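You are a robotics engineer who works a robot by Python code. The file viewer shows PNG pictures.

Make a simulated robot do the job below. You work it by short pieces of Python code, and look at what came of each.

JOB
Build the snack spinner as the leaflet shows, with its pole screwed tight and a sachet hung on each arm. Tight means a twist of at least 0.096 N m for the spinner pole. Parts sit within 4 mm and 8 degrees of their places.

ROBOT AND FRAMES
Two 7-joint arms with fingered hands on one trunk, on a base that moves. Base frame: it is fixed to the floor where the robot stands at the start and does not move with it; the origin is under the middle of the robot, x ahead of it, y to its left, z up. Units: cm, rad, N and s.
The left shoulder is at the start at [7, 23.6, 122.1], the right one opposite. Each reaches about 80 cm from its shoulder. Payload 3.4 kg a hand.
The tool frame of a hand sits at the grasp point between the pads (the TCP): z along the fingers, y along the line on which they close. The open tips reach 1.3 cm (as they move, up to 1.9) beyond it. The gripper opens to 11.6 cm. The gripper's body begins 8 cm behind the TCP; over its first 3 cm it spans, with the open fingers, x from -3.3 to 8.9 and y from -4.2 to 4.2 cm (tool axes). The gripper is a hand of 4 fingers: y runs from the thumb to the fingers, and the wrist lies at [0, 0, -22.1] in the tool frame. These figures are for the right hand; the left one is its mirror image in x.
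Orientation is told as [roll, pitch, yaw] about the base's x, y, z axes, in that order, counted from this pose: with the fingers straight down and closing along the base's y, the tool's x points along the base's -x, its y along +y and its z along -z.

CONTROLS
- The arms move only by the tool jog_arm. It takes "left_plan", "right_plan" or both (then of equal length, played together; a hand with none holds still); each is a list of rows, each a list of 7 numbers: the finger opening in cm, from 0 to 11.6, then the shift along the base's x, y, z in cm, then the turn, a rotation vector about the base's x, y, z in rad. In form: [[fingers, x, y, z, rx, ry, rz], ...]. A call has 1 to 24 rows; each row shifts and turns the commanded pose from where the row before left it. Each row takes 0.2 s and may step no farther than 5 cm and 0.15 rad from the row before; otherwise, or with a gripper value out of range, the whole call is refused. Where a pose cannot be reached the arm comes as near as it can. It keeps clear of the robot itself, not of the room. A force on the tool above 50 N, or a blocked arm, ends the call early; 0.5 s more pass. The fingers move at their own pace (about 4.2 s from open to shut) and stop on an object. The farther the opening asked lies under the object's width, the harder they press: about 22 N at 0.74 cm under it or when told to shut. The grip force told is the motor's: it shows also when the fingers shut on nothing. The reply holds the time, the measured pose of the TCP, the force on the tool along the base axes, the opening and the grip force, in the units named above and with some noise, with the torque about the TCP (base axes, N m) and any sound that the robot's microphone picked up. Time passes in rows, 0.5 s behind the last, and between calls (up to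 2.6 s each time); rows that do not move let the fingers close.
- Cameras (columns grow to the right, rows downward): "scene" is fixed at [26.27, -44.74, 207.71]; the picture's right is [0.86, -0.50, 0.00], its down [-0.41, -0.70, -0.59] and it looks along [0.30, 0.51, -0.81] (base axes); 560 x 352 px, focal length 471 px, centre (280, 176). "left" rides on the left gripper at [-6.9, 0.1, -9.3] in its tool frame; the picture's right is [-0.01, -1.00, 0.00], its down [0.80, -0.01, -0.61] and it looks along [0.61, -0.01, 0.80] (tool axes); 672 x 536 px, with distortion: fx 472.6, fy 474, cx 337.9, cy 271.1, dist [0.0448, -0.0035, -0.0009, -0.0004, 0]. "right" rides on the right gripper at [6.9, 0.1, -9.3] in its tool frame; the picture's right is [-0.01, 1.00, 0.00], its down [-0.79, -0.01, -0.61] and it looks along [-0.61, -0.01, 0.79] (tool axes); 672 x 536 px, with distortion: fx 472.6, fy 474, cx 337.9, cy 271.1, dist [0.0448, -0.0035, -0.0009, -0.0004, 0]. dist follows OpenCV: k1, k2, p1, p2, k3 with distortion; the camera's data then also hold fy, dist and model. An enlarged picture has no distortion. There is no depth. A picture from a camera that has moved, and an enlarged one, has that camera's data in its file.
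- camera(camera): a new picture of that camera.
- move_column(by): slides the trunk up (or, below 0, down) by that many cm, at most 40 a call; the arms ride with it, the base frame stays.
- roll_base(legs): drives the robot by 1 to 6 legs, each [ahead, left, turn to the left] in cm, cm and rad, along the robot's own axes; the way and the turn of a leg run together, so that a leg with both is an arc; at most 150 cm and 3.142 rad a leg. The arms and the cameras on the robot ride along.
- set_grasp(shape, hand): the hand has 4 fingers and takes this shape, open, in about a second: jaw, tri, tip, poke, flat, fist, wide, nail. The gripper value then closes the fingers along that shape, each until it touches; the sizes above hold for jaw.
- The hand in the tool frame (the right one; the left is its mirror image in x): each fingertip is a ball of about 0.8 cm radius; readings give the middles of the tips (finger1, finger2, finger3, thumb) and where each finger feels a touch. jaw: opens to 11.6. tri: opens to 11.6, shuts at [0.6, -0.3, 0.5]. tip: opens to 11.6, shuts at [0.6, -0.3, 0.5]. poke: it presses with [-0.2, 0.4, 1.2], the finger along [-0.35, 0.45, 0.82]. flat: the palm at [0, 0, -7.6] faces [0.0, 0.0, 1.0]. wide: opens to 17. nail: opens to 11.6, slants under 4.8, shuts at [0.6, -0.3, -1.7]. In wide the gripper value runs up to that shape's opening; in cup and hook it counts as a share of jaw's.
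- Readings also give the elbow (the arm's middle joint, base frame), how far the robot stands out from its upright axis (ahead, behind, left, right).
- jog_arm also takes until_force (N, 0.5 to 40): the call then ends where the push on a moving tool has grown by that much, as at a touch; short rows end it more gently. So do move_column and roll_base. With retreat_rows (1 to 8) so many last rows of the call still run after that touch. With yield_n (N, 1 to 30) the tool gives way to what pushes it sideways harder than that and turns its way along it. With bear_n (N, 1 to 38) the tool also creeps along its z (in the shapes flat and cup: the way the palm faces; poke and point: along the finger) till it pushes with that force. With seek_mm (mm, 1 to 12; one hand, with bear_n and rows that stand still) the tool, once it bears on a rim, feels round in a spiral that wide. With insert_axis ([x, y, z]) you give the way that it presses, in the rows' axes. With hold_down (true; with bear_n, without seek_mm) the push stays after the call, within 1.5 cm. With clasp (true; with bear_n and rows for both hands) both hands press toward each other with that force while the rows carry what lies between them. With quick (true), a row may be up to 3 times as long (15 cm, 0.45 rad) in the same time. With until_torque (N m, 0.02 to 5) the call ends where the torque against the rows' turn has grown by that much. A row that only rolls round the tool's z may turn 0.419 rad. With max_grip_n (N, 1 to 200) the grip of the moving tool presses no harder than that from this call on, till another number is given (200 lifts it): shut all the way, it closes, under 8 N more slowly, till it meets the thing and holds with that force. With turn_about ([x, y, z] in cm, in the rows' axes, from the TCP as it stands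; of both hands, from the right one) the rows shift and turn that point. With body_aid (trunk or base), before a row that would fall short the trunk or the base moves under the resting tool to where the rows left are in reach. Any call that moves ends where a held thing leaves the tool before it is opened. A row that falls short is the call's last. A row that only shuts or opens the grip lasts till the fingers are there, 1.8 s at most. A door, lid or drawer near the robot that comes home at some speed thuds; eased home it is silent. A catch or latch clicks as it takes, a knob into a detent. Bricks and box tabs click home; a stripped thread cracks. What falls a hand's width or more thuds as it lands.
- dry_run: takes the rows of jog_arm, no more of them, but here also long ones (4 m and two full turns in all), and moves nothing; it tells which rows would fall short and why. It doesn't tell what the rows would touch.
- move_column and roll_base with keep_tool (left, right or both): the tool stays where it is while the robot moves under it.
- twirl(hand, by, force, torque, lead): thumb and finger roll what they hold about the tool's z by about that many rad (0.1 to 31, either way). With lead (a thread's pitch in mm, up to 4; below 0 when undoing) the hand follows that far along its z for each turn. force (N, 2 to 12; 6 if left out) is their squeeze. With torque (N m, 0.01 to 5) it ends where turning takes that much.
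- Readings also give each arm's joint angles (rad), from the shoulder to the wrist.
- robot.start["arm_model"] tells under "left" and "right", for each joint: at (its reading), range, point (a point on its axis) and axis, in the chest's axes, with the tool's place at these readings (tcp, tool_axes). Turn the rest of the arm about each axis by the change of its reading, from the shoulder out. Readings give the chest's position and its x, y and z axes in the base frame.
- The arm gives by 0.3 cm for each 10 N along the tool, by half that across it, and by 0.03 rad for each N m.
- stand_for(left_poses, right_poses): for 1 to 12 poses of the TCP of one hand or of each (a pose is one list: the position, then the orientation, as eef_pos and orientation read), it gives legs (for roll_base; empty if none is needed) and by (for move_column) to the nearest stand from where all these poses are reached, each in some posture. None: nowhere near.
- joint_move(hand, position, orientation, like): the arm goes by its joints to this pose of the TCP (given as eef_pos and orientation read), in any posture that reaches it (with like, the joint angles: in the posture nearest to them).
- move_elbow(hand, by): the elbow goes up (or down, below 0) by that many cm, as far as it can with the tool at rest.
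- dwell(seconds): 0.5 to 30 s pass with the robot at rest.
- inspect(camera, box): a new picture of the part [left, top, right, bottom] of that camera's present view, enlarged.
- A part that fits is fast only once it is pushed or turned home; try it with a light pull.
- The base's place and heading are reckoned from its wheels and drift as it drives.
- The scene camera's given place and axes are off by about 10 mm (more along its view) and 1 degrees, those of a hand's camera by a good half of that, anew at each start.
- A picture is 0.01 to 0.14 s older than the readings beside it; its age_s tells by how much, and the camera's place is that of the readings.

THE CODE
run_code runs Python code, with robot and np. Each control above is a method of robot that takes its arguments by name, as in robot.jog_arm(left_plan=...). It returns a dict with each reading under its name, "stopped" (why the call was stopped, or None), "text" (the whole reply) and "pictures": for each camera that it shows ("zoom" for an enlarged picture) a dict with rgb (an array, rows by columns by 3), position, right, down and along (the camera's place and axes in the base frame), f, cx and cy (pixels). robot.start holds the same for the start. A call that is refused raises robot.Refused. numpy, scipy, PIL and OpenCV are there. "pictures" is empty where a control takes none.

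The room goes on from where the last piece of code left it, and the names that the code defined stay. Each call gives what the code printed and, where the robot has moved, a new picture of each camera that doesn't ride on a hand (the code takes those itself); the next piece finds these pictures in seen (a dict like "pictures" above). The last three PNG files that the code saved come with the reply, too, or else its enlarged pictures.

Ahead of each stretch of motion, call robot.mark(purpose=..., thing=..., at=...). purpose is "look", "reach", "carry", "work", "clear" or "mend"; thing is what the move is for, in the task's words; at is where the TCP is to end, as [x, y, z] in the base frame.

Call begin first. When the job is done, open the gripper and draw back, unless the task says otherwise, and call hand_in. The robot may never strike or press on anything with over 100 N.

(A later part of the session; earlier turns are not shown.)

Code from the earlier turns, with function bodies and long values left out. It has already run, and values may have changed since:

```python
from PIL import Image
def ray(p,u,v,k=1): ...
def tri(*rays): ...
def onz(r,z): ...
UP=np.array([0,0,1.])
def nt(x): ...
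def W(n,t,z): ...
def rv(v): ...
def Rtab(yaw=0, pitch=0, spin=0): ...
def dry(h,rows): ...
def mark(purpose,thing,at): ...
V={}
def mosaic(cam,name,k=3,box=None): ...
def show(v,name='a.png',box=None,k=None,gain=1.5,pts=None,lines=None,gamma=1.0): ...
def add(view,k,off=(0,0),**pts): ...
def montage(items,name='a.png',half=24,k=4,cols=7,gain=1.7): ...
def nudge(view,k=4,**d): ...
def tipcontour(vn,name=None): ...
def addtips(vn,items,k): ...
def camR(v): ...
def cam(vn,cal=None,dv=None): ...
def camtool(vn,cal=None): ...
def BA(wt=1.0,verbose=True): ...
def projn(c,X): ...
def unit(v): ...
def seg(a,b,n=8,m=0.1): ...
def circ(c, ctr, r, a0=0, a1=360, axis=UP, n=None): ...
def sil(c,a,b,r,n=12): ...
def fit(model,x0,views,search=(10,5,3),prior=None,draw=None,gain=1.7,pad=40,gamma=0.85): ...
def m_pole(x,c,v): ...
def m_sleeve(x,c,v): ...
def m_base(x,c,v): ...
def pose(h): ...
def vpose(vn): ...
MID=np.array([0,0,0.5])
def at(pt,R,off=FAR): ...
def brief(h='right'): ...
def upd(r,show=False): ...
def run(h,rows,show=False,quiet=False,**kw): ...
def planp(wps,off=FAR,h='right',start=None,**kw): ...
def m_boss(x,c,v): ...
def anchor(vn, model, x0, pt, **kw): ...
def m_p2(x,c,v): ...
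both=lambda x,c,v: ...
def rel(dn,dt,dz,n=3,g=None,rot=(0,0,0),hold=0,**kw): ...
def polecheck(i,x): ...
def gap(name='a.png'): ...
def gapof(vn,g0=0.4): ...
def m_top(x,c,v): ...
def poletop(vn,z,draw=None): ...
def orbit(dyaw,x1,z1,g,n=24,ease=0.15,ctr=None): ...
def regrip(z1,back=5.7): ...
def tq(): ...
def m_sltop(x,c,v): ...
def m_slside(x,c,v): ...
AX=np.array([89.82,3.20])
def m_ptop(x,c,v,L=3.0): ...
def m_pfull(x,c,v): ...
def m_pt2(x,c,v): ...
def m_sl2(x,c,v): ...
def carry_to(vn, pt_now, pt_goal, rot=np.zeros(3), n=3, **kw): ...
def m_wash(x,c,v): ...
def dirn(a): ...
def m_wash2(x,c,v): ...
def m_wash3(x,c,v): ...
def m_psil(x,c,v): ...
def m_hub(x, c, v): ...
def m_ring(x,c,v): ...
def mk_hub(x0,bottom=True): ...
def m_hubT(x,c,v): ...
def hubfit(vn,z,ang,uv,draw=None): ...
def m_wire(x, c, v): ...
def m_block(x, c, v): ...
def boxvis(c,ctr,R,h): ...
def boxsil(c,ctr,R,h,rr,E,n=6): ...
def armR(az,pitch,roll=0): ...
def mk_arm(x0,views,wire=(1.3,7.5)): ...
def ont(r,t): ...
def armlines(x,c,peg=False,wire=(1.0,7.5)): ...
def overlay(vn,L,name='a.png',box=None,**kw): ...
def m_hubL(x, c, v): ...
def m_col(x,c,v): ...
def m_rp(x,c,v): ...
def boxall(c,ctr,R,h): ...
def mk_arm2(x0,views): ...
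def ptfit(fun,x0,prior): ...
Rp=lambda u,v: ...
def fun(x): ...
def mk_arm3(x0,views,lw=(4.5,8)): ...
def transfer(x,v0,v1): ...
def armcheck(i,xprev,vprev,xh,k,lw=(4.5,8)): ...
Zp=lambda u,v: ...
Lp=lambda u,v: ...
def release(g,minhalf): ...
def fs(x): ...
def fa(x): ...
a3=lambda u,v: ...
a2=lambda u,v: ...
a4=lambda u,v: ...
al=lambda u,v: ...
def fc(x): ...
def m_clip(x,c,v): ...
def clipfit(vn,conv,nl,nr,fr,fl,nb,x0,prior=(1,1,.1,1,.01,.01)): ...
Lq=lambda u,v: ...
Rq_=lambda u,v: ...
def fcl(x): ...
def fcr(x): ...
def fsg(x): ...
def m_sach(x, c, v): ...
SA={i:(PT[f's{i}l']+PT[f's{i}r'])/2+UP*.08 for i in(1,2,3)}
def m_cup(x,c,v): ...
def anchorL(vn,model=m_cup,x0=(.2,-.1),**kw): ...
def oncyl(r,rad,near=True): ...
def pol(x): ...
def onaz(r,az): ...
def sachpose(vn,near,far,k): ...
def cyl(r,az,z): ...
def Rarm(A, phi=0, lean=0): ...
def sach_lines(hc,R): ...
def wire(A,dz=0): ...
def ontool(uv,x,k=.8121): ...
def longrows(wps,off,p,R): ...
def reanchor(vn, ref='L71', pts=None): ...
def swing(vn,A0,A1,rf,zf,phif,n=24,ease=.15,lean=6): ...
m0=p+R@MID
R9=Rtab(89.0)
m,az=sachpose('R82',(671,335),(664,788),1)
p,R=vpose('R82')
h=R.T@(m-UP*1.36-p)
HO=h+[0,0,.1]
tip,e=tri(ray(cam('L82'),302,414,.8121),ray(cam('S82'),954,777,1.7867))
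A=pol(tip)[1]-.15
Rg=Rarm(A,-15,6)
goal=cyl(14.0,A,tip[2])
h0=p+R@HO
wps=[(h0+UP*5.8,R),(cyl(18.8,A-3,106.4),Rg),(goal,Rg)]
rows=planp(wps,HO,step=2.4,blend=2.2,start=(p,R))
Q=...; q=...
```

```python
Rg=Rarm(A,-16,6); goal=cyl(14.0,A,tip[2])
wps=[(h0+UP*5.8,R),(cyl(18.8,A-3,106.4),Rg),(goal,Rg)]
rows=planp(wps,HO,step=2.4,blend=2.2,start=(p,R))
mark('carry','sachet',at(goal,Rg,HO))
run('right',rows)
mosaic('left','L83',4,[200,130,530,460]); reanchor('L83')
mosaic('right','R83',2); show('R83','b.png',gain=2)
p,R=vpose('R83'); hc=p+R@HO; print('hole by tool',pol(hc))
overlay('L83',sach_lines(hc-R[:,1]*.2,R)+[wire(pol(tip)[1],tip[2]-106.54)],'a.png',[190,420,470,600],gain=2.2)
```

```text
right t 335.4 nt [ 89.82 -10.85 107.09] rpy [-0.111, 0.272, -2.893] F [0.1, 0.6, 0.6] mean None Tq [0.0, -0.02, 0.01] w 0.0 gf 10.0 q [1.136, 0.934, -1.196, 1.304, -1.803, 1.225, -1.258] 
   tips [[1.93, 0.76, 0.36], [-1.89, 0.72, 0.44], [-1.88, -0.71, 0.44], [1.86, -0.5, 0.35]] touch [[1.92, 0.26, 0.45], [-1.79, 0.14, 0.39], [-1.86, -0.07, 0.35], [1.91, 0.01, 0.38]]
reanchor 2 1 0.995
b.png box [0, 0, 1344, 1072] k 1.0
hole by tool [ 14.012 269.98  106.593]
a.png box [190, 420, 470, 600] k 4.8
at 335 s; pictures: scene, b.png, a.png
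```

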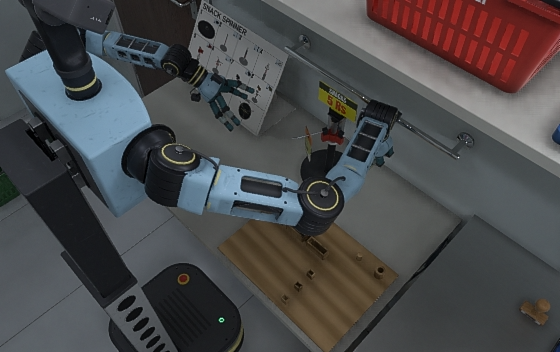

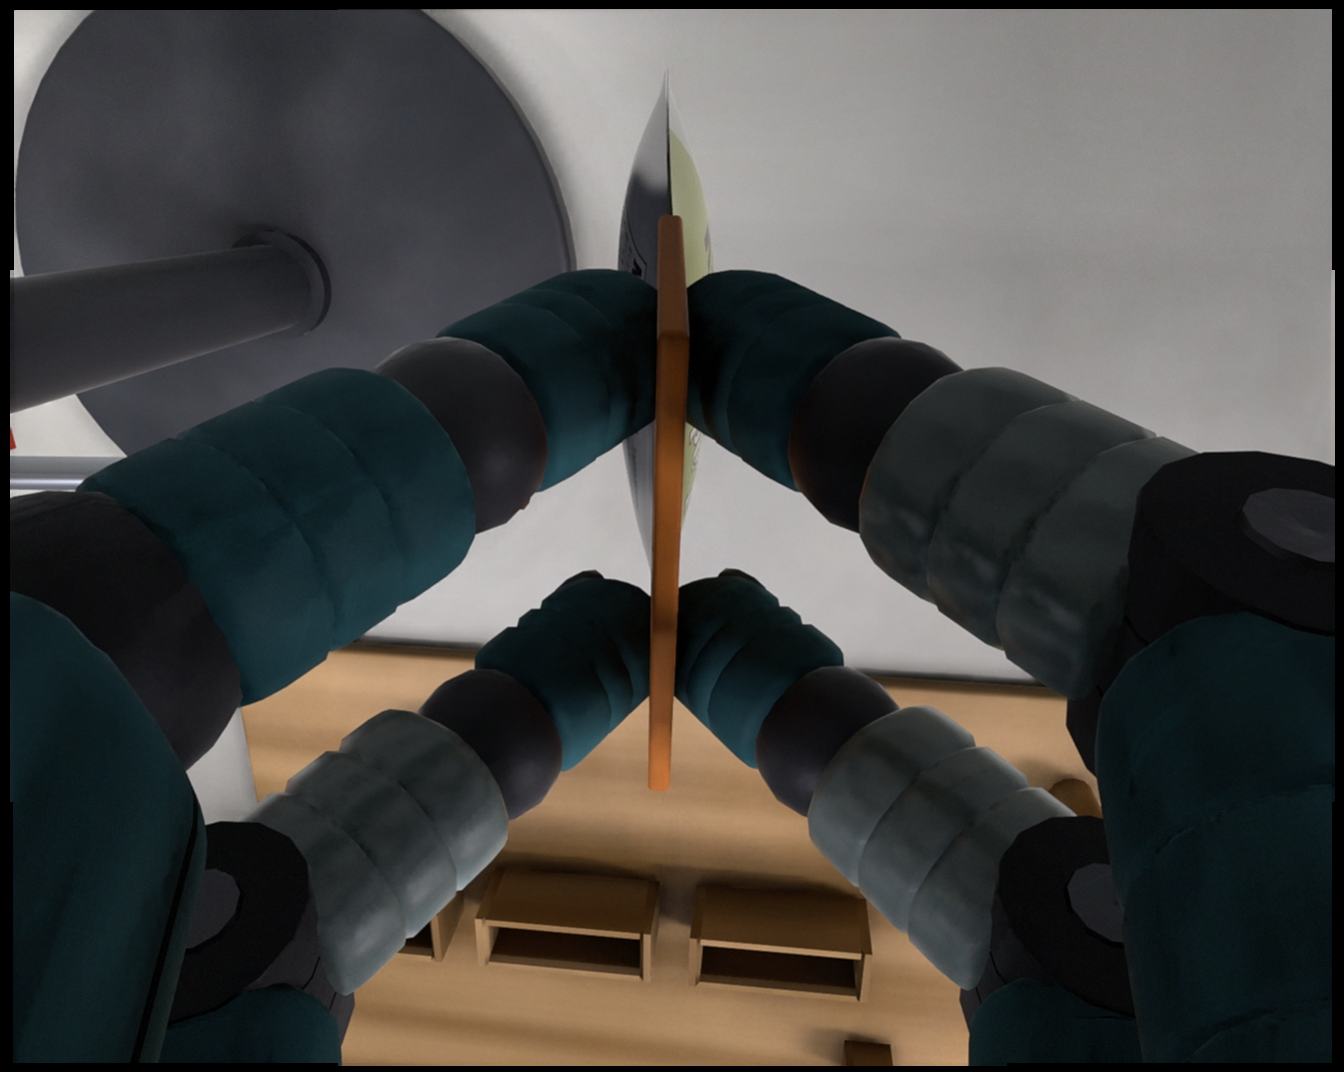

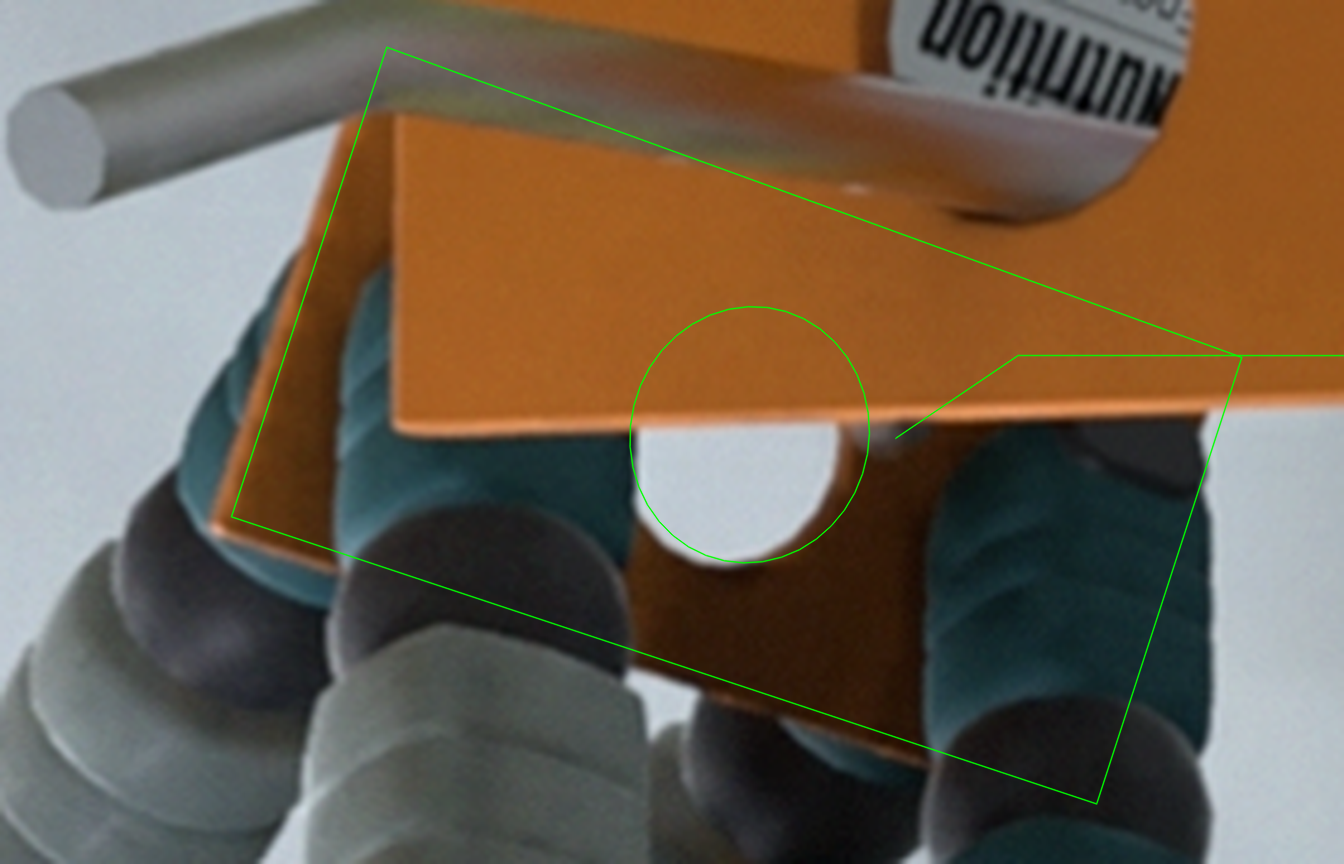

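```python
A=271.0; Rg=Rarm(A,-16,6); goal=cyl(11.05,A,106.22)
mark('carry','sachet',at(goal,Rg,HO))
rows=planp([(cyl(12.8,A,106.58),Rg),(goal,Rg)],HO,step=.6,blend=.5,start=vpose('R83'),ease=.2)
run('right',rows,until_force=4)
mosaic('left','L84',4,[200,130,530,460]); show('L84','a.png')
mosaic('right','R84',2); show('R84','b.png',gain=2)
p,R=vpose('R84'); print(pol(p+R@HO))
```

```text
right t 337.2 nt [ 90.02  -7.86 106.85] rpy [-0.105, 0.278, -2.89] F [-0.4, 0.1, 0.1] mean None Tq [-0.01, -0.03, -0.02] w 0.0 gf 9.9 q [1.134, 0.895, -1.211, 1.344, -1.848, 1.222, -1.175] 
   tips [[1.93, 0.76, 0.36], [-1.89, 0.72, 0.44], [-1.88, -0.71, 0.44], [1.86, -0.5, 0.35]] touch [[1.83, 0.28, 0.4], [-1.79, 0.08, 0.4], [-1.83, -0.1, 0.34], [1.92, 0.03, 0.44]]
a.png box [0, 0, 1320, 1320] k 0.8121
b.png box [0, 0, 1344, 1072] k 1.0
[ 11.066 270.811 106.236]
at 337 s; pictures: scene, a.png, b.png
```

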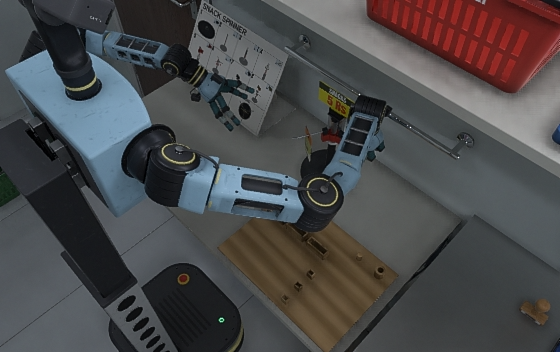

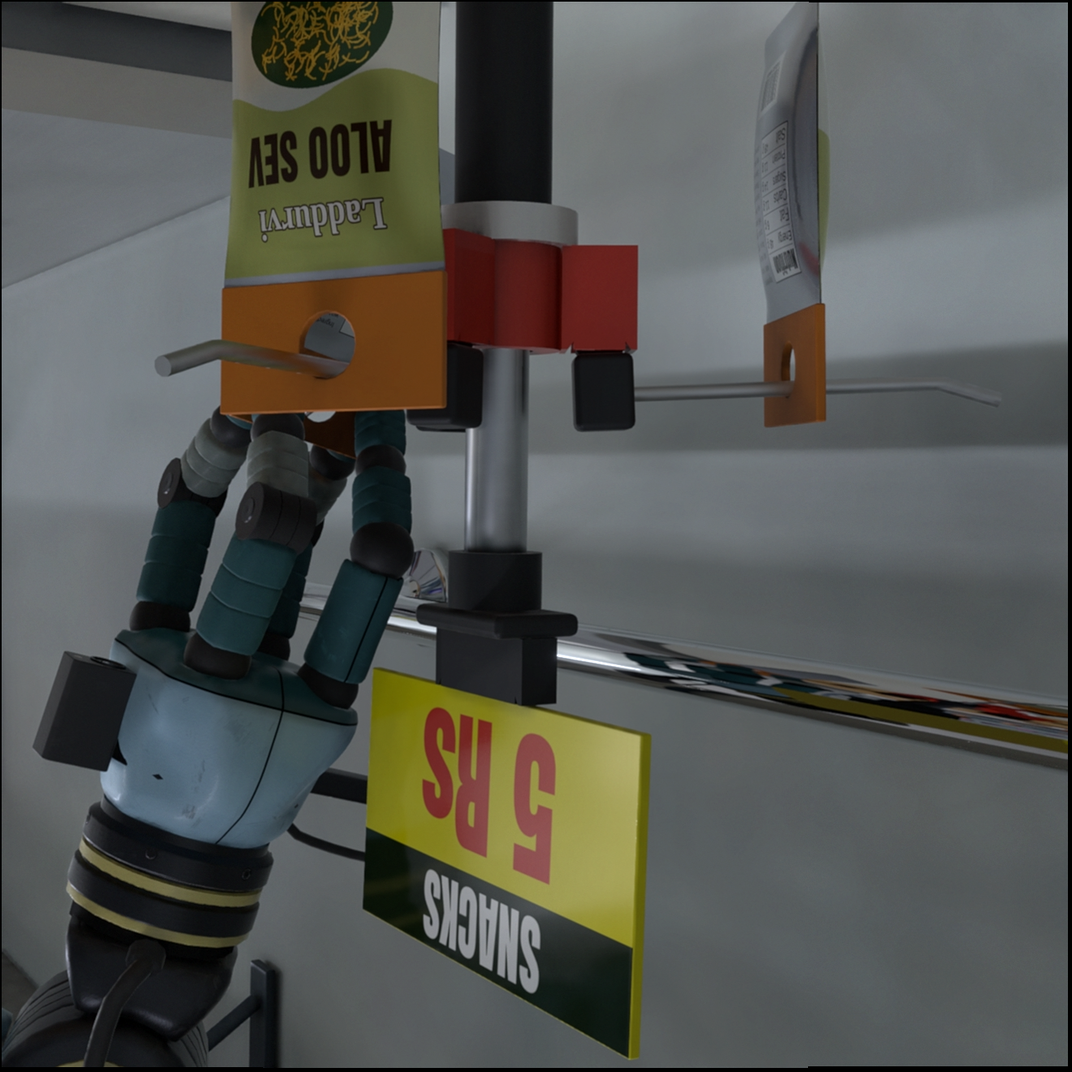

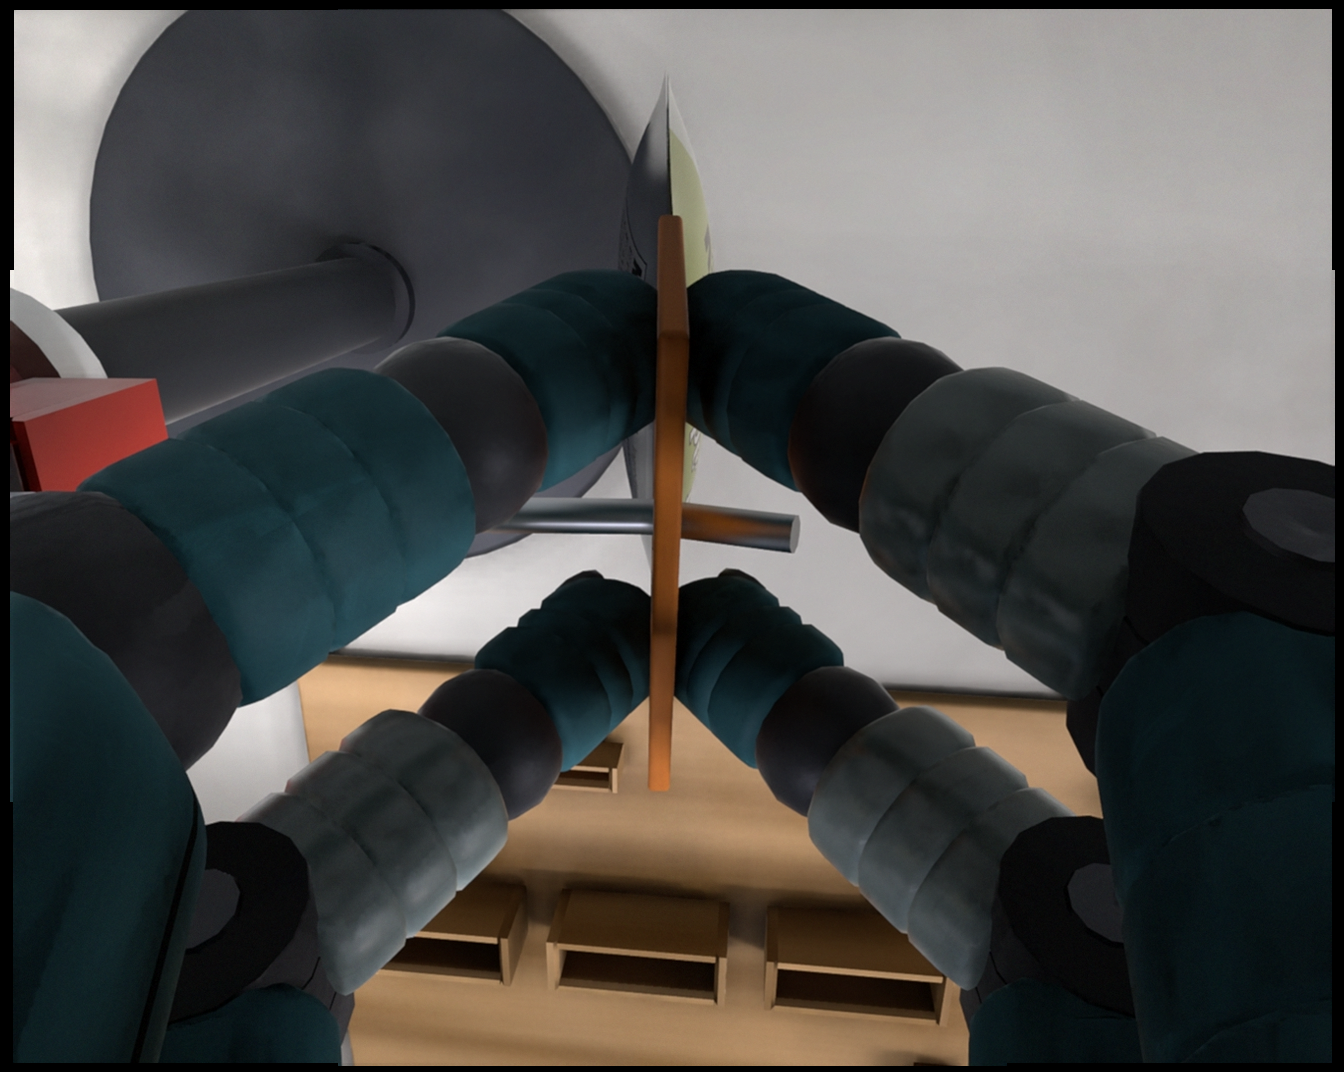

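```python
rows,pend=swing('R84',270.9,177.5,lambda a:np.interp(a,[177.5,245],[9.3,11.06]),lambda a:106.23,lambda a:np.interp(a,[185,258],[0,-16]),n=20)
dry('right',rows)
mark('carry','sachet',pend)
run('right',rows,until_force=4)
mosaic('left','L85',4,[200,130,530,460]); show('L85','a.png')
mosaic('right','R85',2); show('R85','b.png',gain=1.7)
p,R=vpose('R85'); print(pol(p+R@HO))
```

```text
every row is in reach
right fingertips at the last pose, as now bent (base frame): [[76.7, 22.2, 106.3], [75.9, 25.9, 106.3], [77.3, 26.2, 106.4], [77.9, 22.5, 106.4]]
right t 344.8 nt [ 80.7    3.53 106.86] rpy [-0.102, 0.001, 1.796] F [0.2, -0.1, 0.0] mean None Tq [0.02, -0.01, -0.01] w 0.0 gf 10.3 q [1.054, 0.784, -1.175, 1.71, -2.004, 1.569, 0.871] 
   tips [[1.93, 0.76, 0.36], [-1.89, 0.72, 0.44], [-1.88, -0.71, 0.44], [1.86, -0.5, 0.35]] touch [[1.89, 0.25, 0.33], [-1.85, 0.11, 0.33], [-1.92, -0.1, 0.38], [1.96, -0.01, 0.4]]
a.png box [0, 0, 1320, 1320] k 0.8121
b.png box [0, 0, 1344, 1072] k 1.0
[  9.181 177.966 106.18 ]
at 345 s; pictures: scene, a.png, b.png
```

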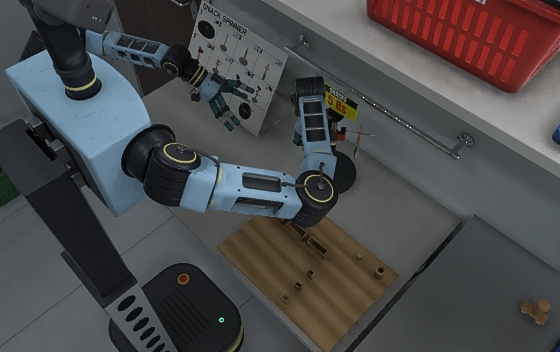

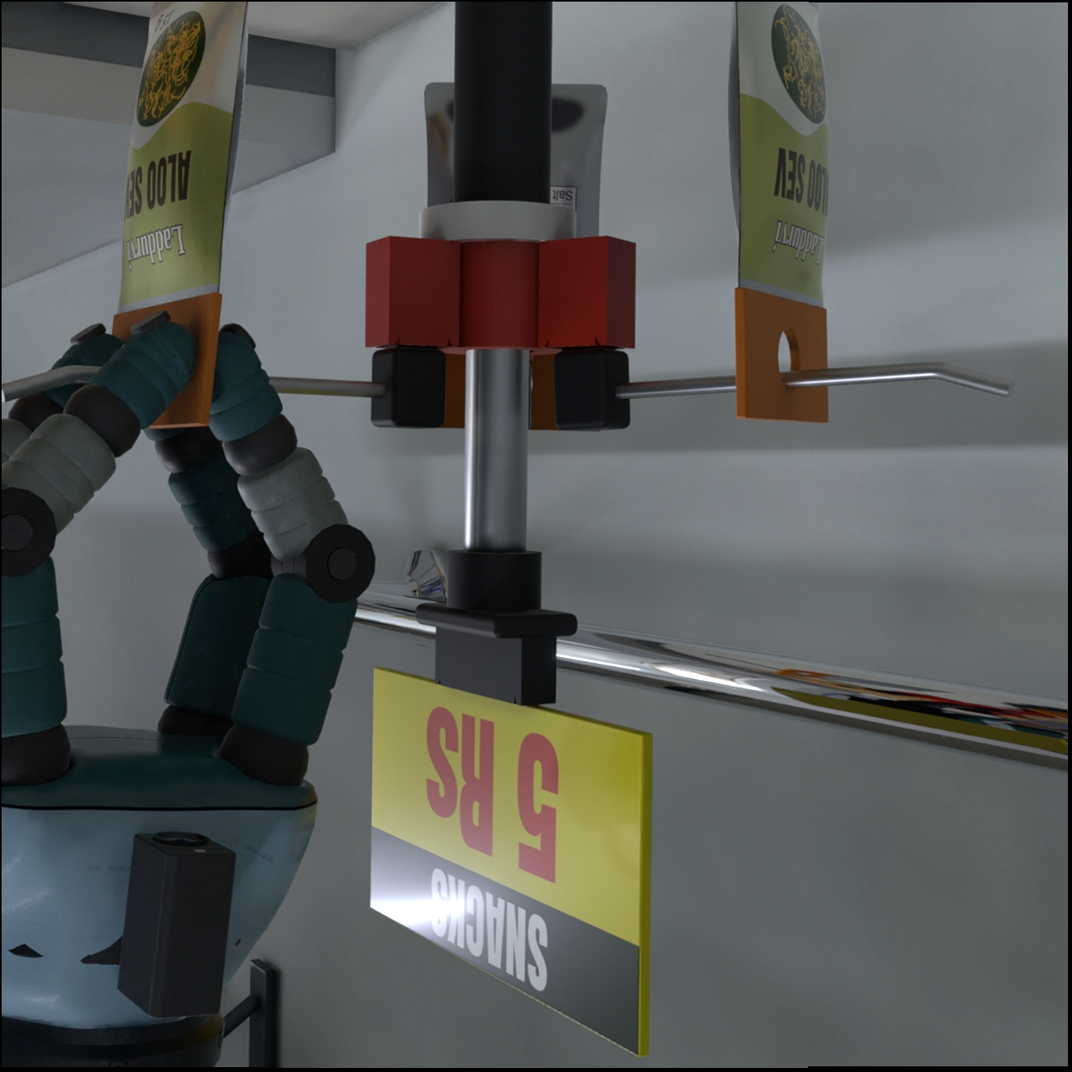

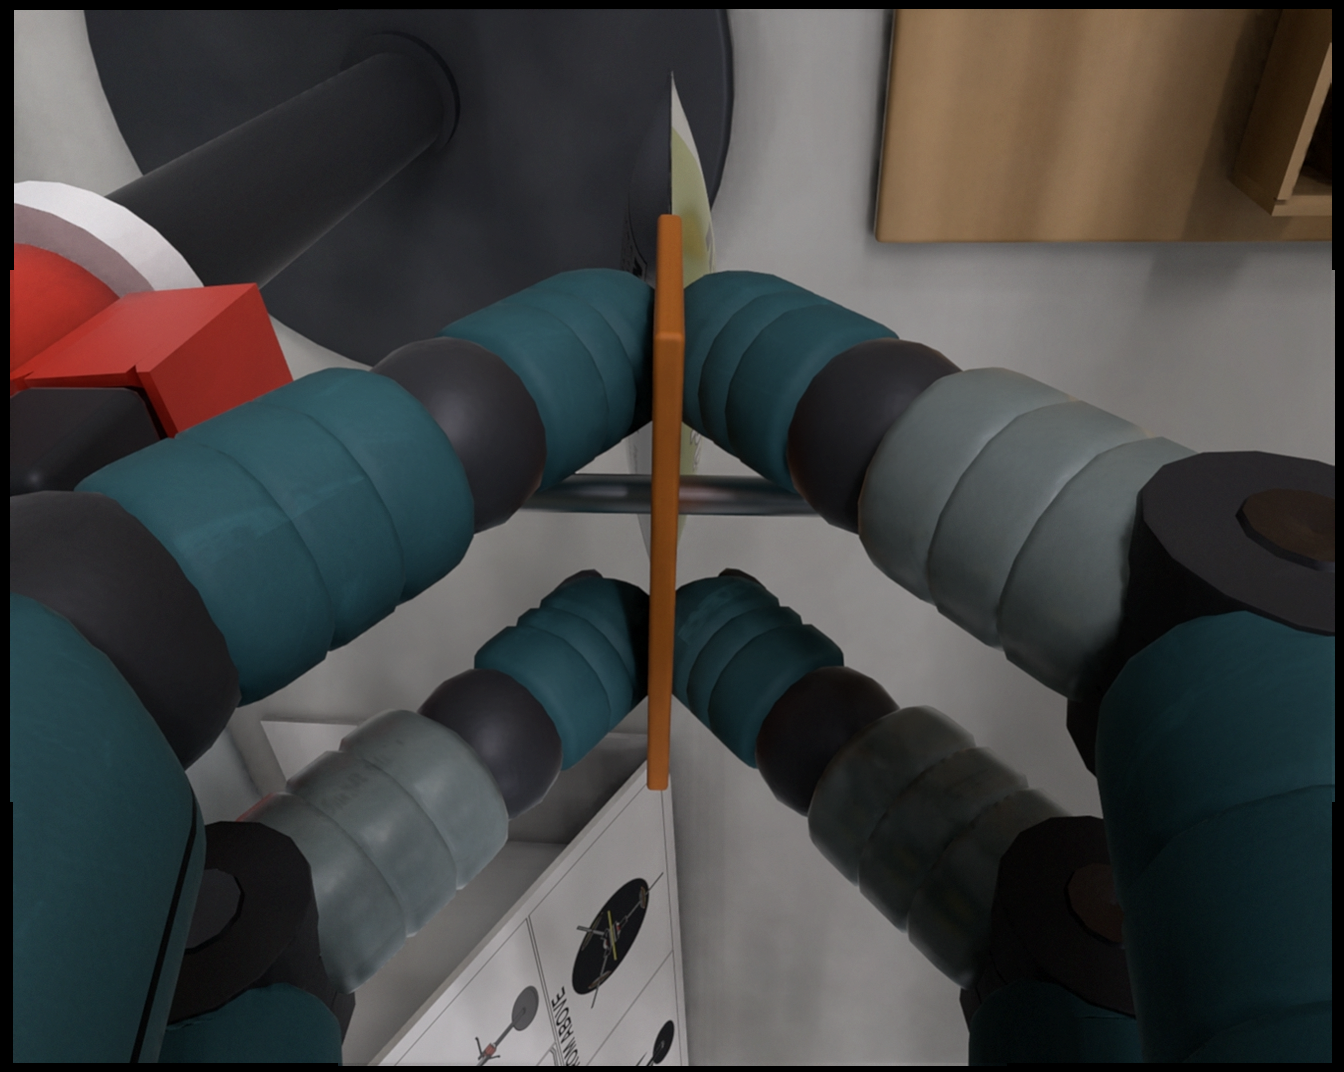

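```python
reanchor('L85'); c=cam('L85')
w1=pol(onaz(ray(c,290,384,.8121),180.5)); w2=pol(onaz(ray(c,70,374,.8121),180.5)); print(w1,w2)
zw=np.interp(9.2,[w1[0],w2[0]],[w1[2],w2[2]]); A=pol(onz(ray(cam('R85'),665,494),zw))[1]; print(zw,A)
assert 178<A<184 and 106.1<zw<106.8
Rg=Rarm(A,0,5); goal=cyl(7.45,A,np.interp(7.45,[w1[0],w2[0]],[w1[2],w2[2]])-.6)
mark('carry','sachet',at(goal,Rg,HO))
rows=planp([(cyl(8.3,A-.5,106.2),Rg),(goal,Rg)],HO,step=.6,blend=.6,start=vpose('R85'),ease=.2)
r=run('right',rows,until_force=4)
p,R=pose('right'); print(pol(p+R@HO))
assert not r.get('stopped')
mark('clear','sachet',p-R[:,2]*4)
release(2.4,1.6)
mosaic('left','L86',4,[200,130,530,460]); show('L86','a.png')
mosaic('right','R86',2); show('R86','b.png')
```

```text
reanchor 1 1 0.995
[  5.739 180.5   106.457] [ 10.972 180.5   106.476]
106.4691915707086 180.83587556491182
right t 346.1 nt [ 82.4    3.15 106.38] rpy [-0.093, 0.001, 1.846] F [0.6, 0.0, 0.8] mean None Tq [0.02, 0.02, -0.01] w 0.0 gf 10.4 q [1.073, 0.747, -1.18, 1.611, -1.991, 1.553, 0.761] 
   tips [[1.93, 0.76, 0.36], [-1.89, 0.72, 0.44], [-1.88, -0.71, 0.44], [1.86, -0.5, 0.35]] touch [[1.91, 0.21, 0.48], [-1.79, 0.11, 0.42], [-1.87, -0.08, 0.38], [1.88, 0.1, 0.37]]
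[  7.398 180.402 105.984]
right t 347.5 nt [ 82.42   3.16 106.37] rpy [-0.094, 0.003, 1.845] F [-0.1, -0.1, -0.1] mean [0.0, 0.05, 0.18] Tq [0.02, 0.01, 0.04] w 2.4 gf 0.1 q [1.073, 0.747, -1.18, 1.613, -1.995, 1.552, 0.763] 
   tips [[1.98, 1.96, 0.44], [-1.91, 1.97, 0.38], [-1.87, -2.05, 0.4], [1.82, -2.0, 0.51]] touch None
a.png box [0, 0, 1320, 1320] k 0.8121
b.png box [0, 0, 1344, 1072] k 1.0
at 349 s; pictures: scene, a.png, b.png
```

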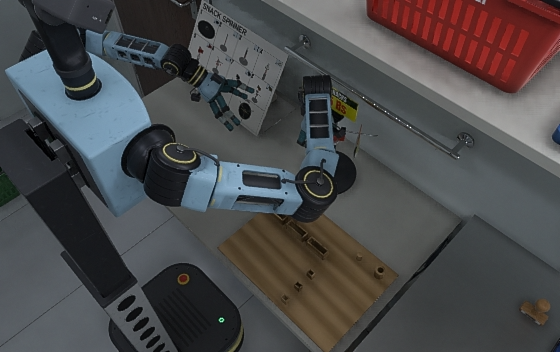

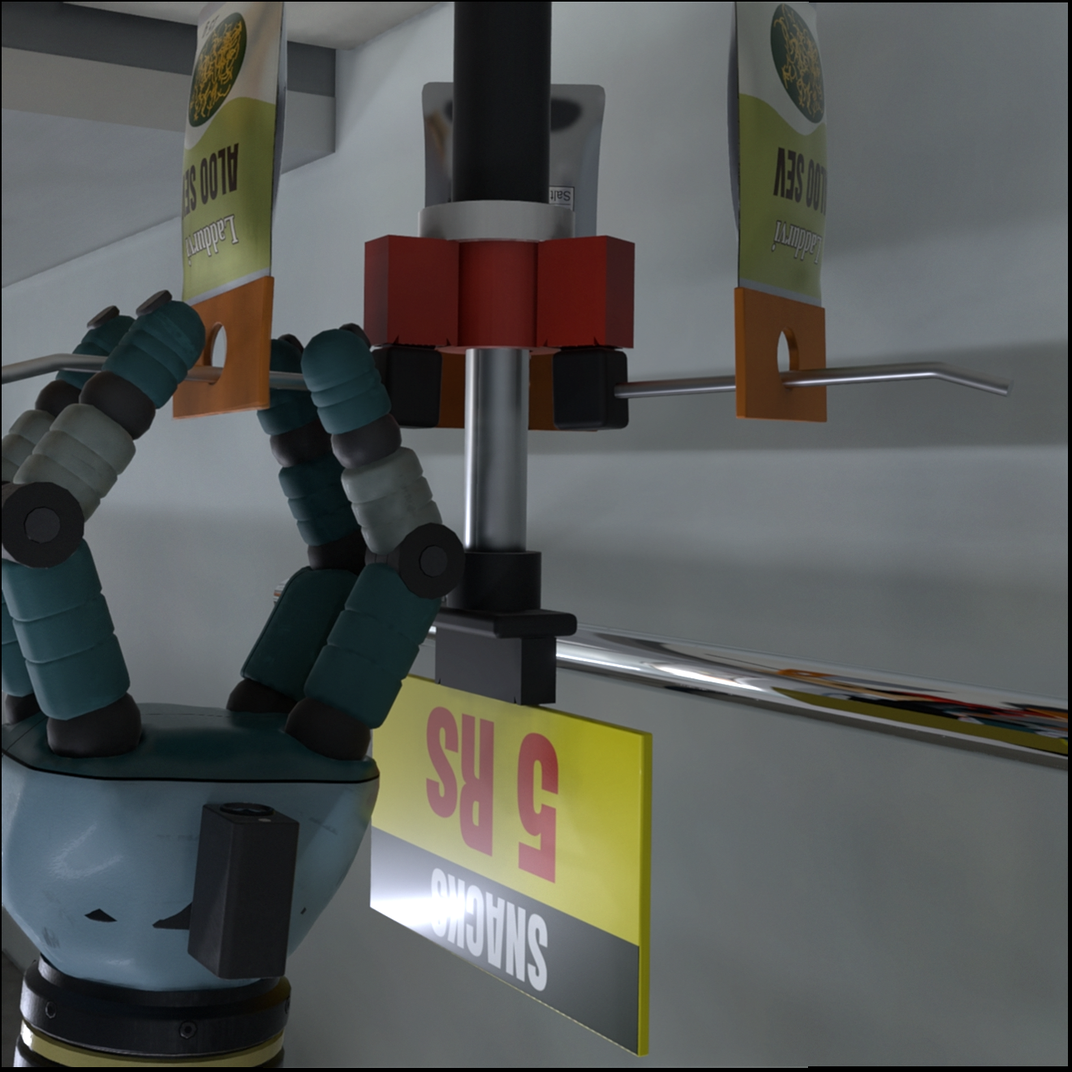

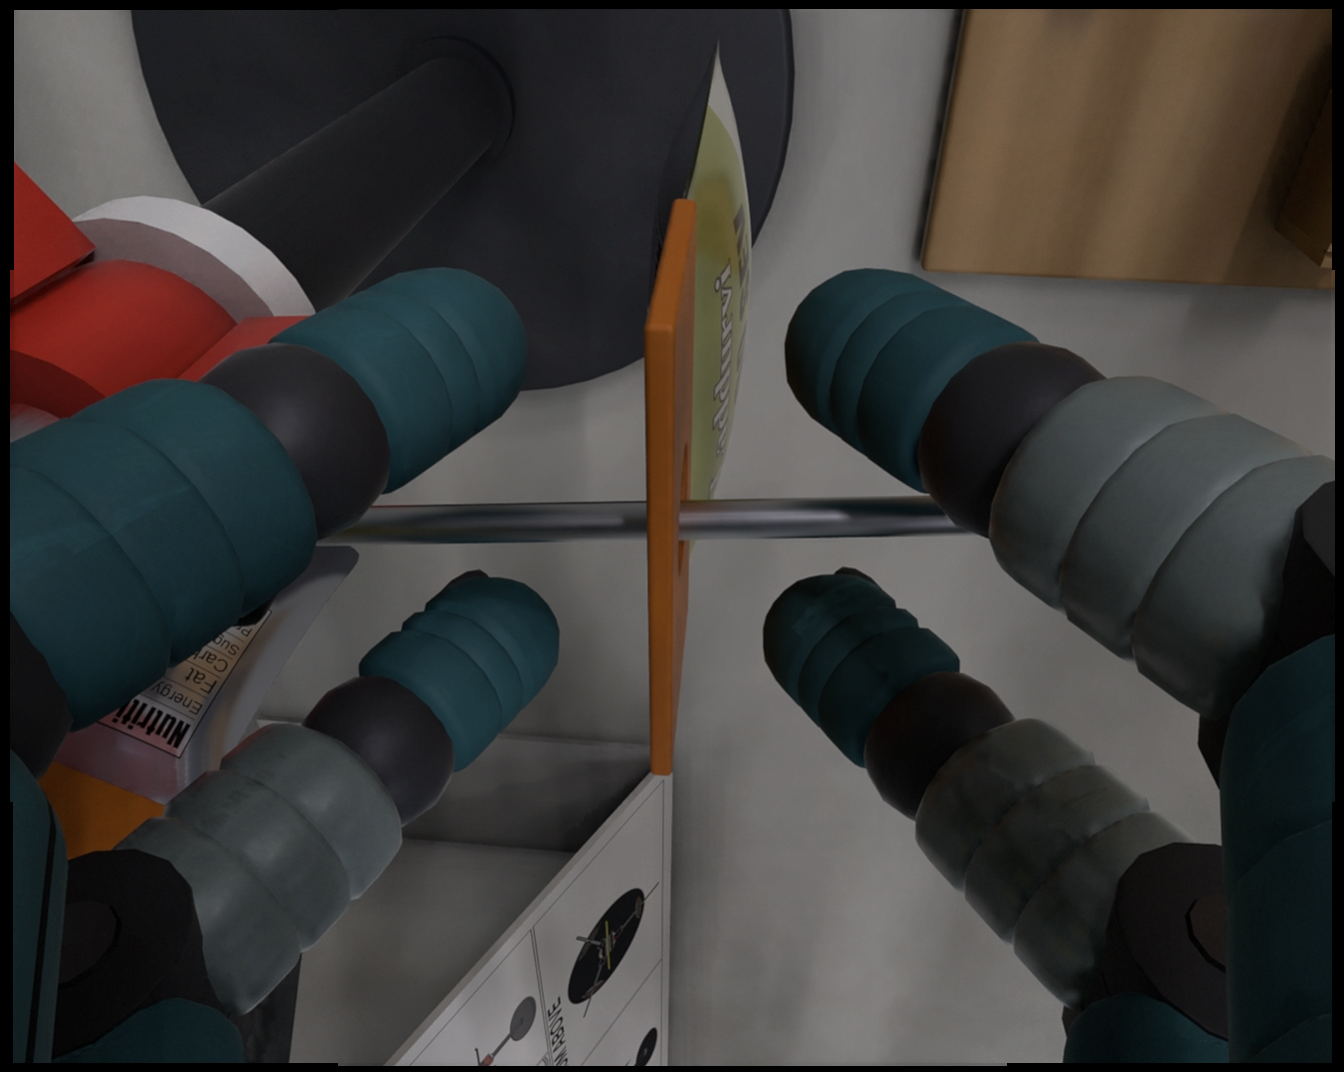

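```python
p,R=pose('right'); m0=p+R@MID; Rf=Rtab(50,12)
goal=W(67,-11,107)
rows=planp([(m0-R[:,2]*4.4,R,2.4),(W(77.5,0.5,110.5),R,3.0),(goal,Rf,11.6)],MID,step=2.2,blend=1.6,start=(p,R))
t_=robot.dry_run(right_plan=rows)['text']; print(len(rows),t_); assert t_.startswith('every row')
mark('clear','snack spinner',at(goal,Rf,MID))
run('right',rows)
mosaic('left','L87',3,[100,0,600,480]); show('L87','a.png')
mosaic('right','R87',2); show('R87','b.png')
mosaic('scene','S87',6,[280,70,400,200]); show('S87','c.png')
```

```text
16 every row is in reach
right fingertips at the last pose, as now bent (base frame): [[64.9, 5.7, 106.5], [66.5, 9.1, 107.4], [70.1, 7.4, 107.4], [68.5, 4.0, 106.5]]
right t 352.4 nt [ 66.9  -11.21 107.49] rpy [0.005, -0.209, 1.138] F [0.1, -0.6, 0.5] mean None Tq [0.01, 0.01, 0.01] w 11.57 gf 0.1 q [0.754, 1.67, -1.077, 2.171, -1.611, 1.072, 1.192] 
   tips [[1.92, 6.63, 0.46], [-1.92, 6.62, 0.5], [-1.92, -6.64, 0.46], [1.84, -6.6, 0.56]] touch None
a.png box [0, 0, 1500, 1440] k 0.7444
b.png box [0, 0, 1344, 1072] k 1.0
c.png box [0, 0, 720, 780] k 1.3744
at 352 s; pictures: scene, a.png, b.png, c.png
```

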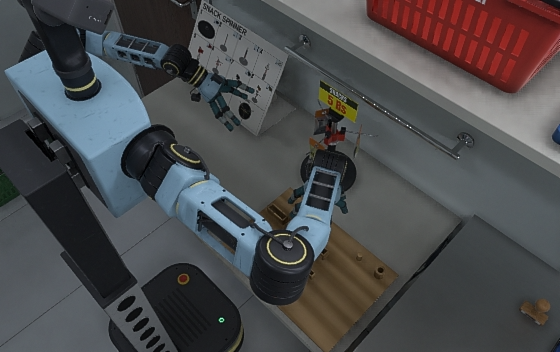

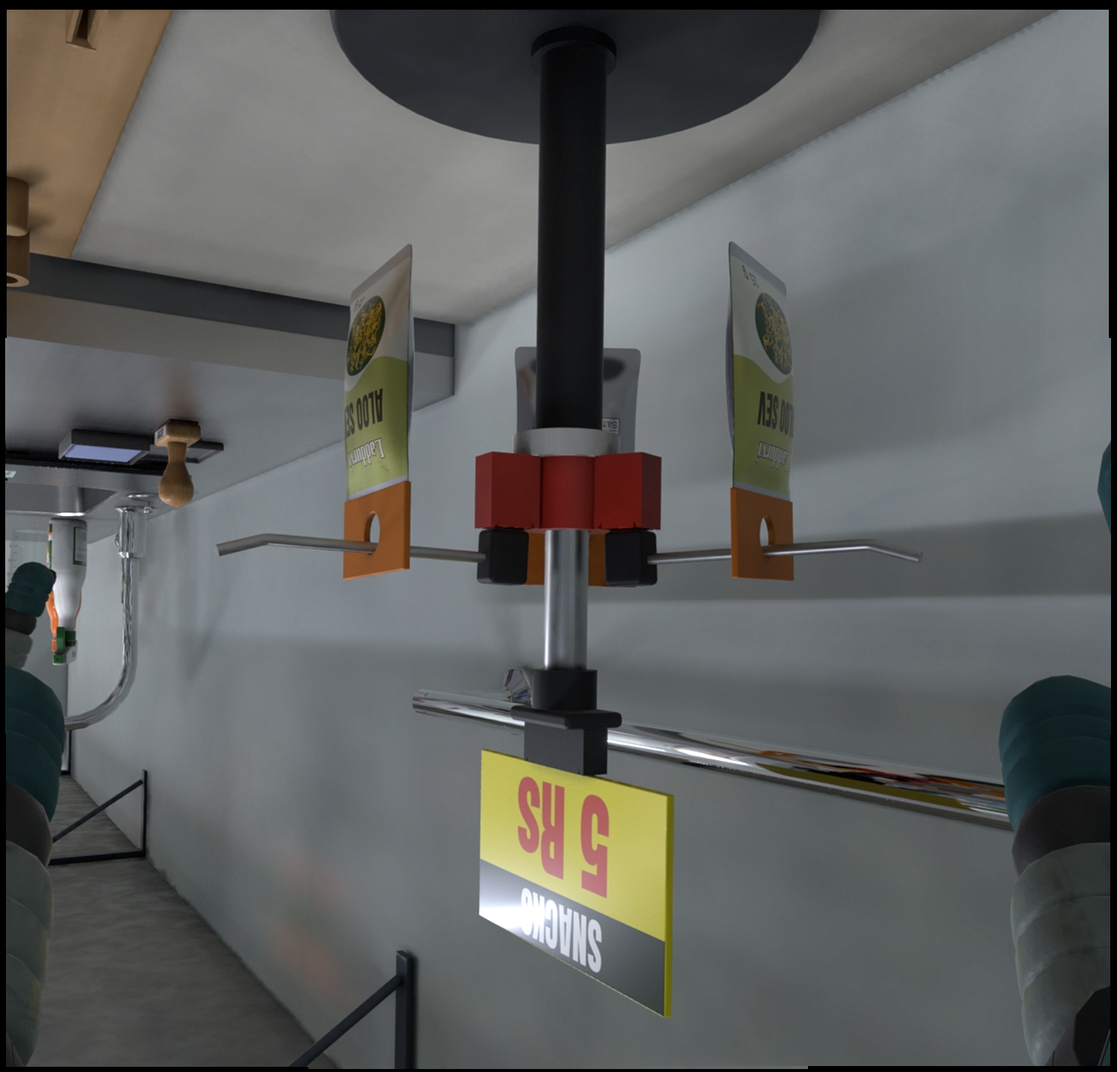

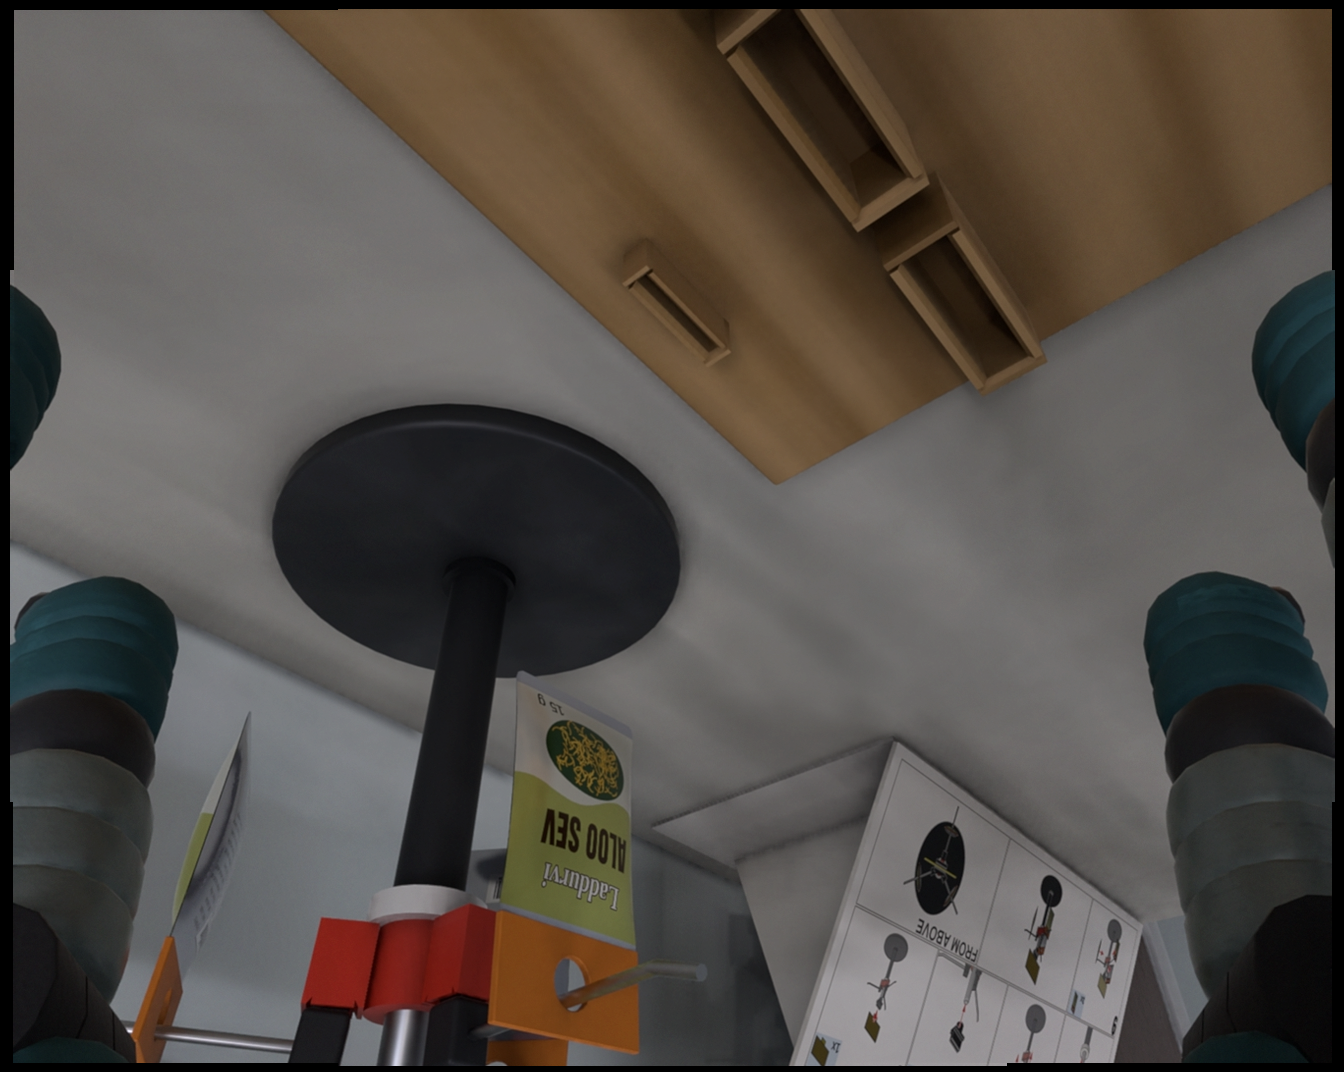

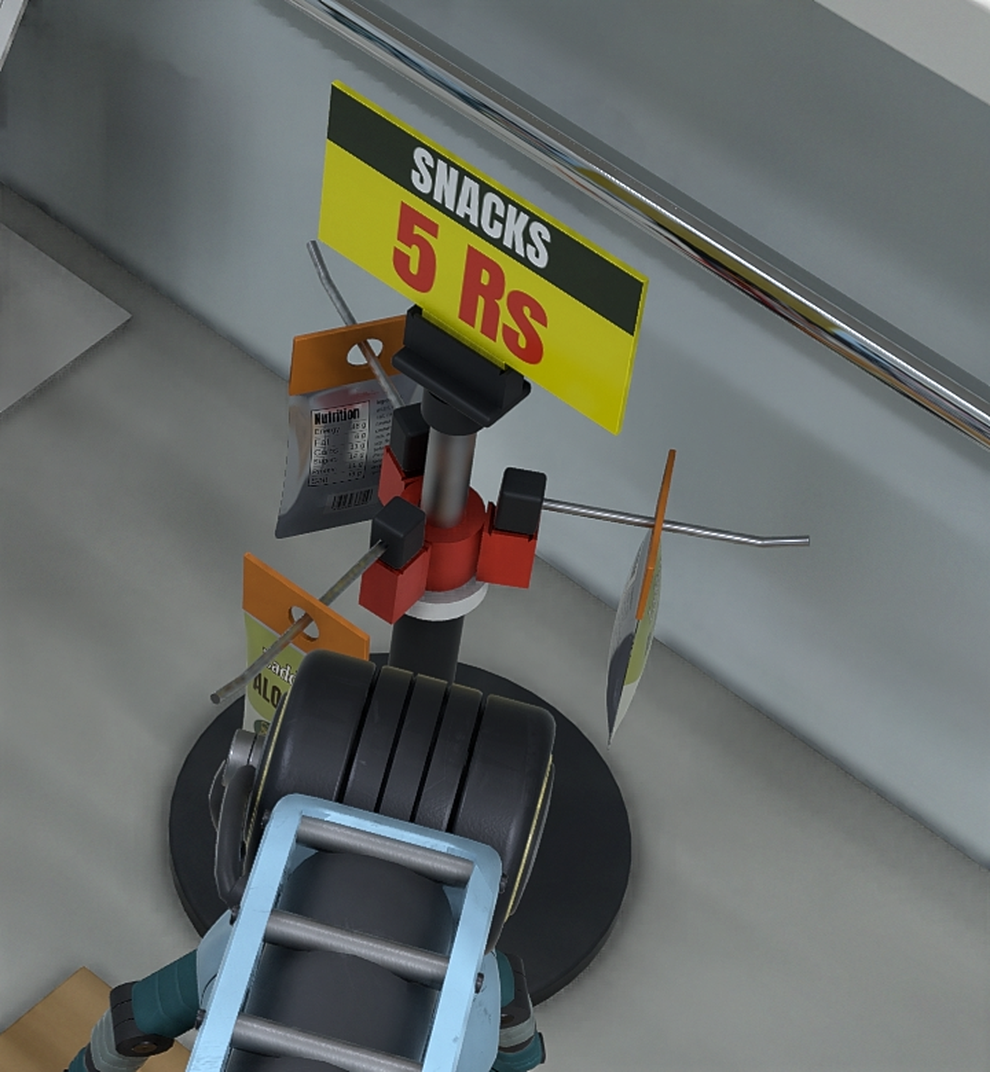

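```python
reanchor('L87'); cL=cam('L87'); cS=cam('S87'); kL,kS=.7444,1.3744
C={}
for nm,l,s in[('top+t',(668,1016),(334,81)),('top-t',(480,916),(648,277)),('bot+t',(671,795),(318,239)),('bot-t',(483,750),(619,432))]:
    x,e=tri(ray(cL,*l,kL),ray(cS,*s,kS)); C[nm]=nt(x); print(nm,nt(x).round(2),e)
ctr=np.mean(list(C.values()),0); print('sign centre off axis',(ctr[:2]-AX).round(2),'z',ctr[2].round(2))
u=(C['top+t']+C['top-t']-C['bot+t']-C['bot-t'])/2; w=(C['top+t']-C['top-t']+C['bot+t']-C['bot-t'])/2
print('lean',np.degrees(u[0]/u[2]).round(1),'roll',np.degrees(w[2]/w[1]).round(1),'yaw',np.degrees(w[0]/w[1]).round(1))
for nm,l,s in[('front sachet',(376,549),(305,619)),('front tip',(219,550),(215,698)),('left sachet',(763,552),(362,345)),('left tip',(920,557),(312,243))]:
    x,e=tri(ray(cL,*l,kL),ray(cS,*s,kS)); print(nm,pol(x).round(2),e)
x,e=tri(ray(cam('R87'),157,1031),ray(cS,658,523,kS)); print('right sachet',pol(x).round(2),e)
a=robot.start['pictures']['scene']['rgb']; b=robot.camera(camera='scene')['pictures']['scene']['rgb']
Image.fromarray(np.vstack([a,b])).resize((1008,1267),Image.LANCZOS).save('a.png')
mosaic('right','R88',5,[400,370,590,536]); im=V['R88']['rgb'][::-1,::-1]; Image.fromarray(np.clip(im*1.7,0,255).astype(np.uint8)).resize((1235,1079),Image.LANCZOS).save('b.png')
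```

```text
reanchor 2 1 0.99
top+t [ 90.02   9.59 121.15] [0.064, 0.064]
top-t [ 89.97  -3.47 121.32] [0.104, 0.104]
bot+t [ 89.94   9.64 114.12] [0.035, 0.035]
bot-t [ 89.95  -3.43 114.28] [0.103, 0.103]
sign centre off axis [ 0.15 -0.12] z 117.72
lean 0.4 roll -0.7 yaw 0.1
front sachet [  7.42 182.83 106.29] [0.058, 0.058]
front tip [ 12.47 183.48 106.63] [0.066, 0.066]
left sachet [  7.59  62.27 106.27] [0.039, 0.039]
left tip [ 12.65  62.48 106.57] [0.099, 0.099]
right sachet [  7.47 305.72 106.2 ] [0.142, 0.142]
at 352 s; pictures: a.png, b.png
```

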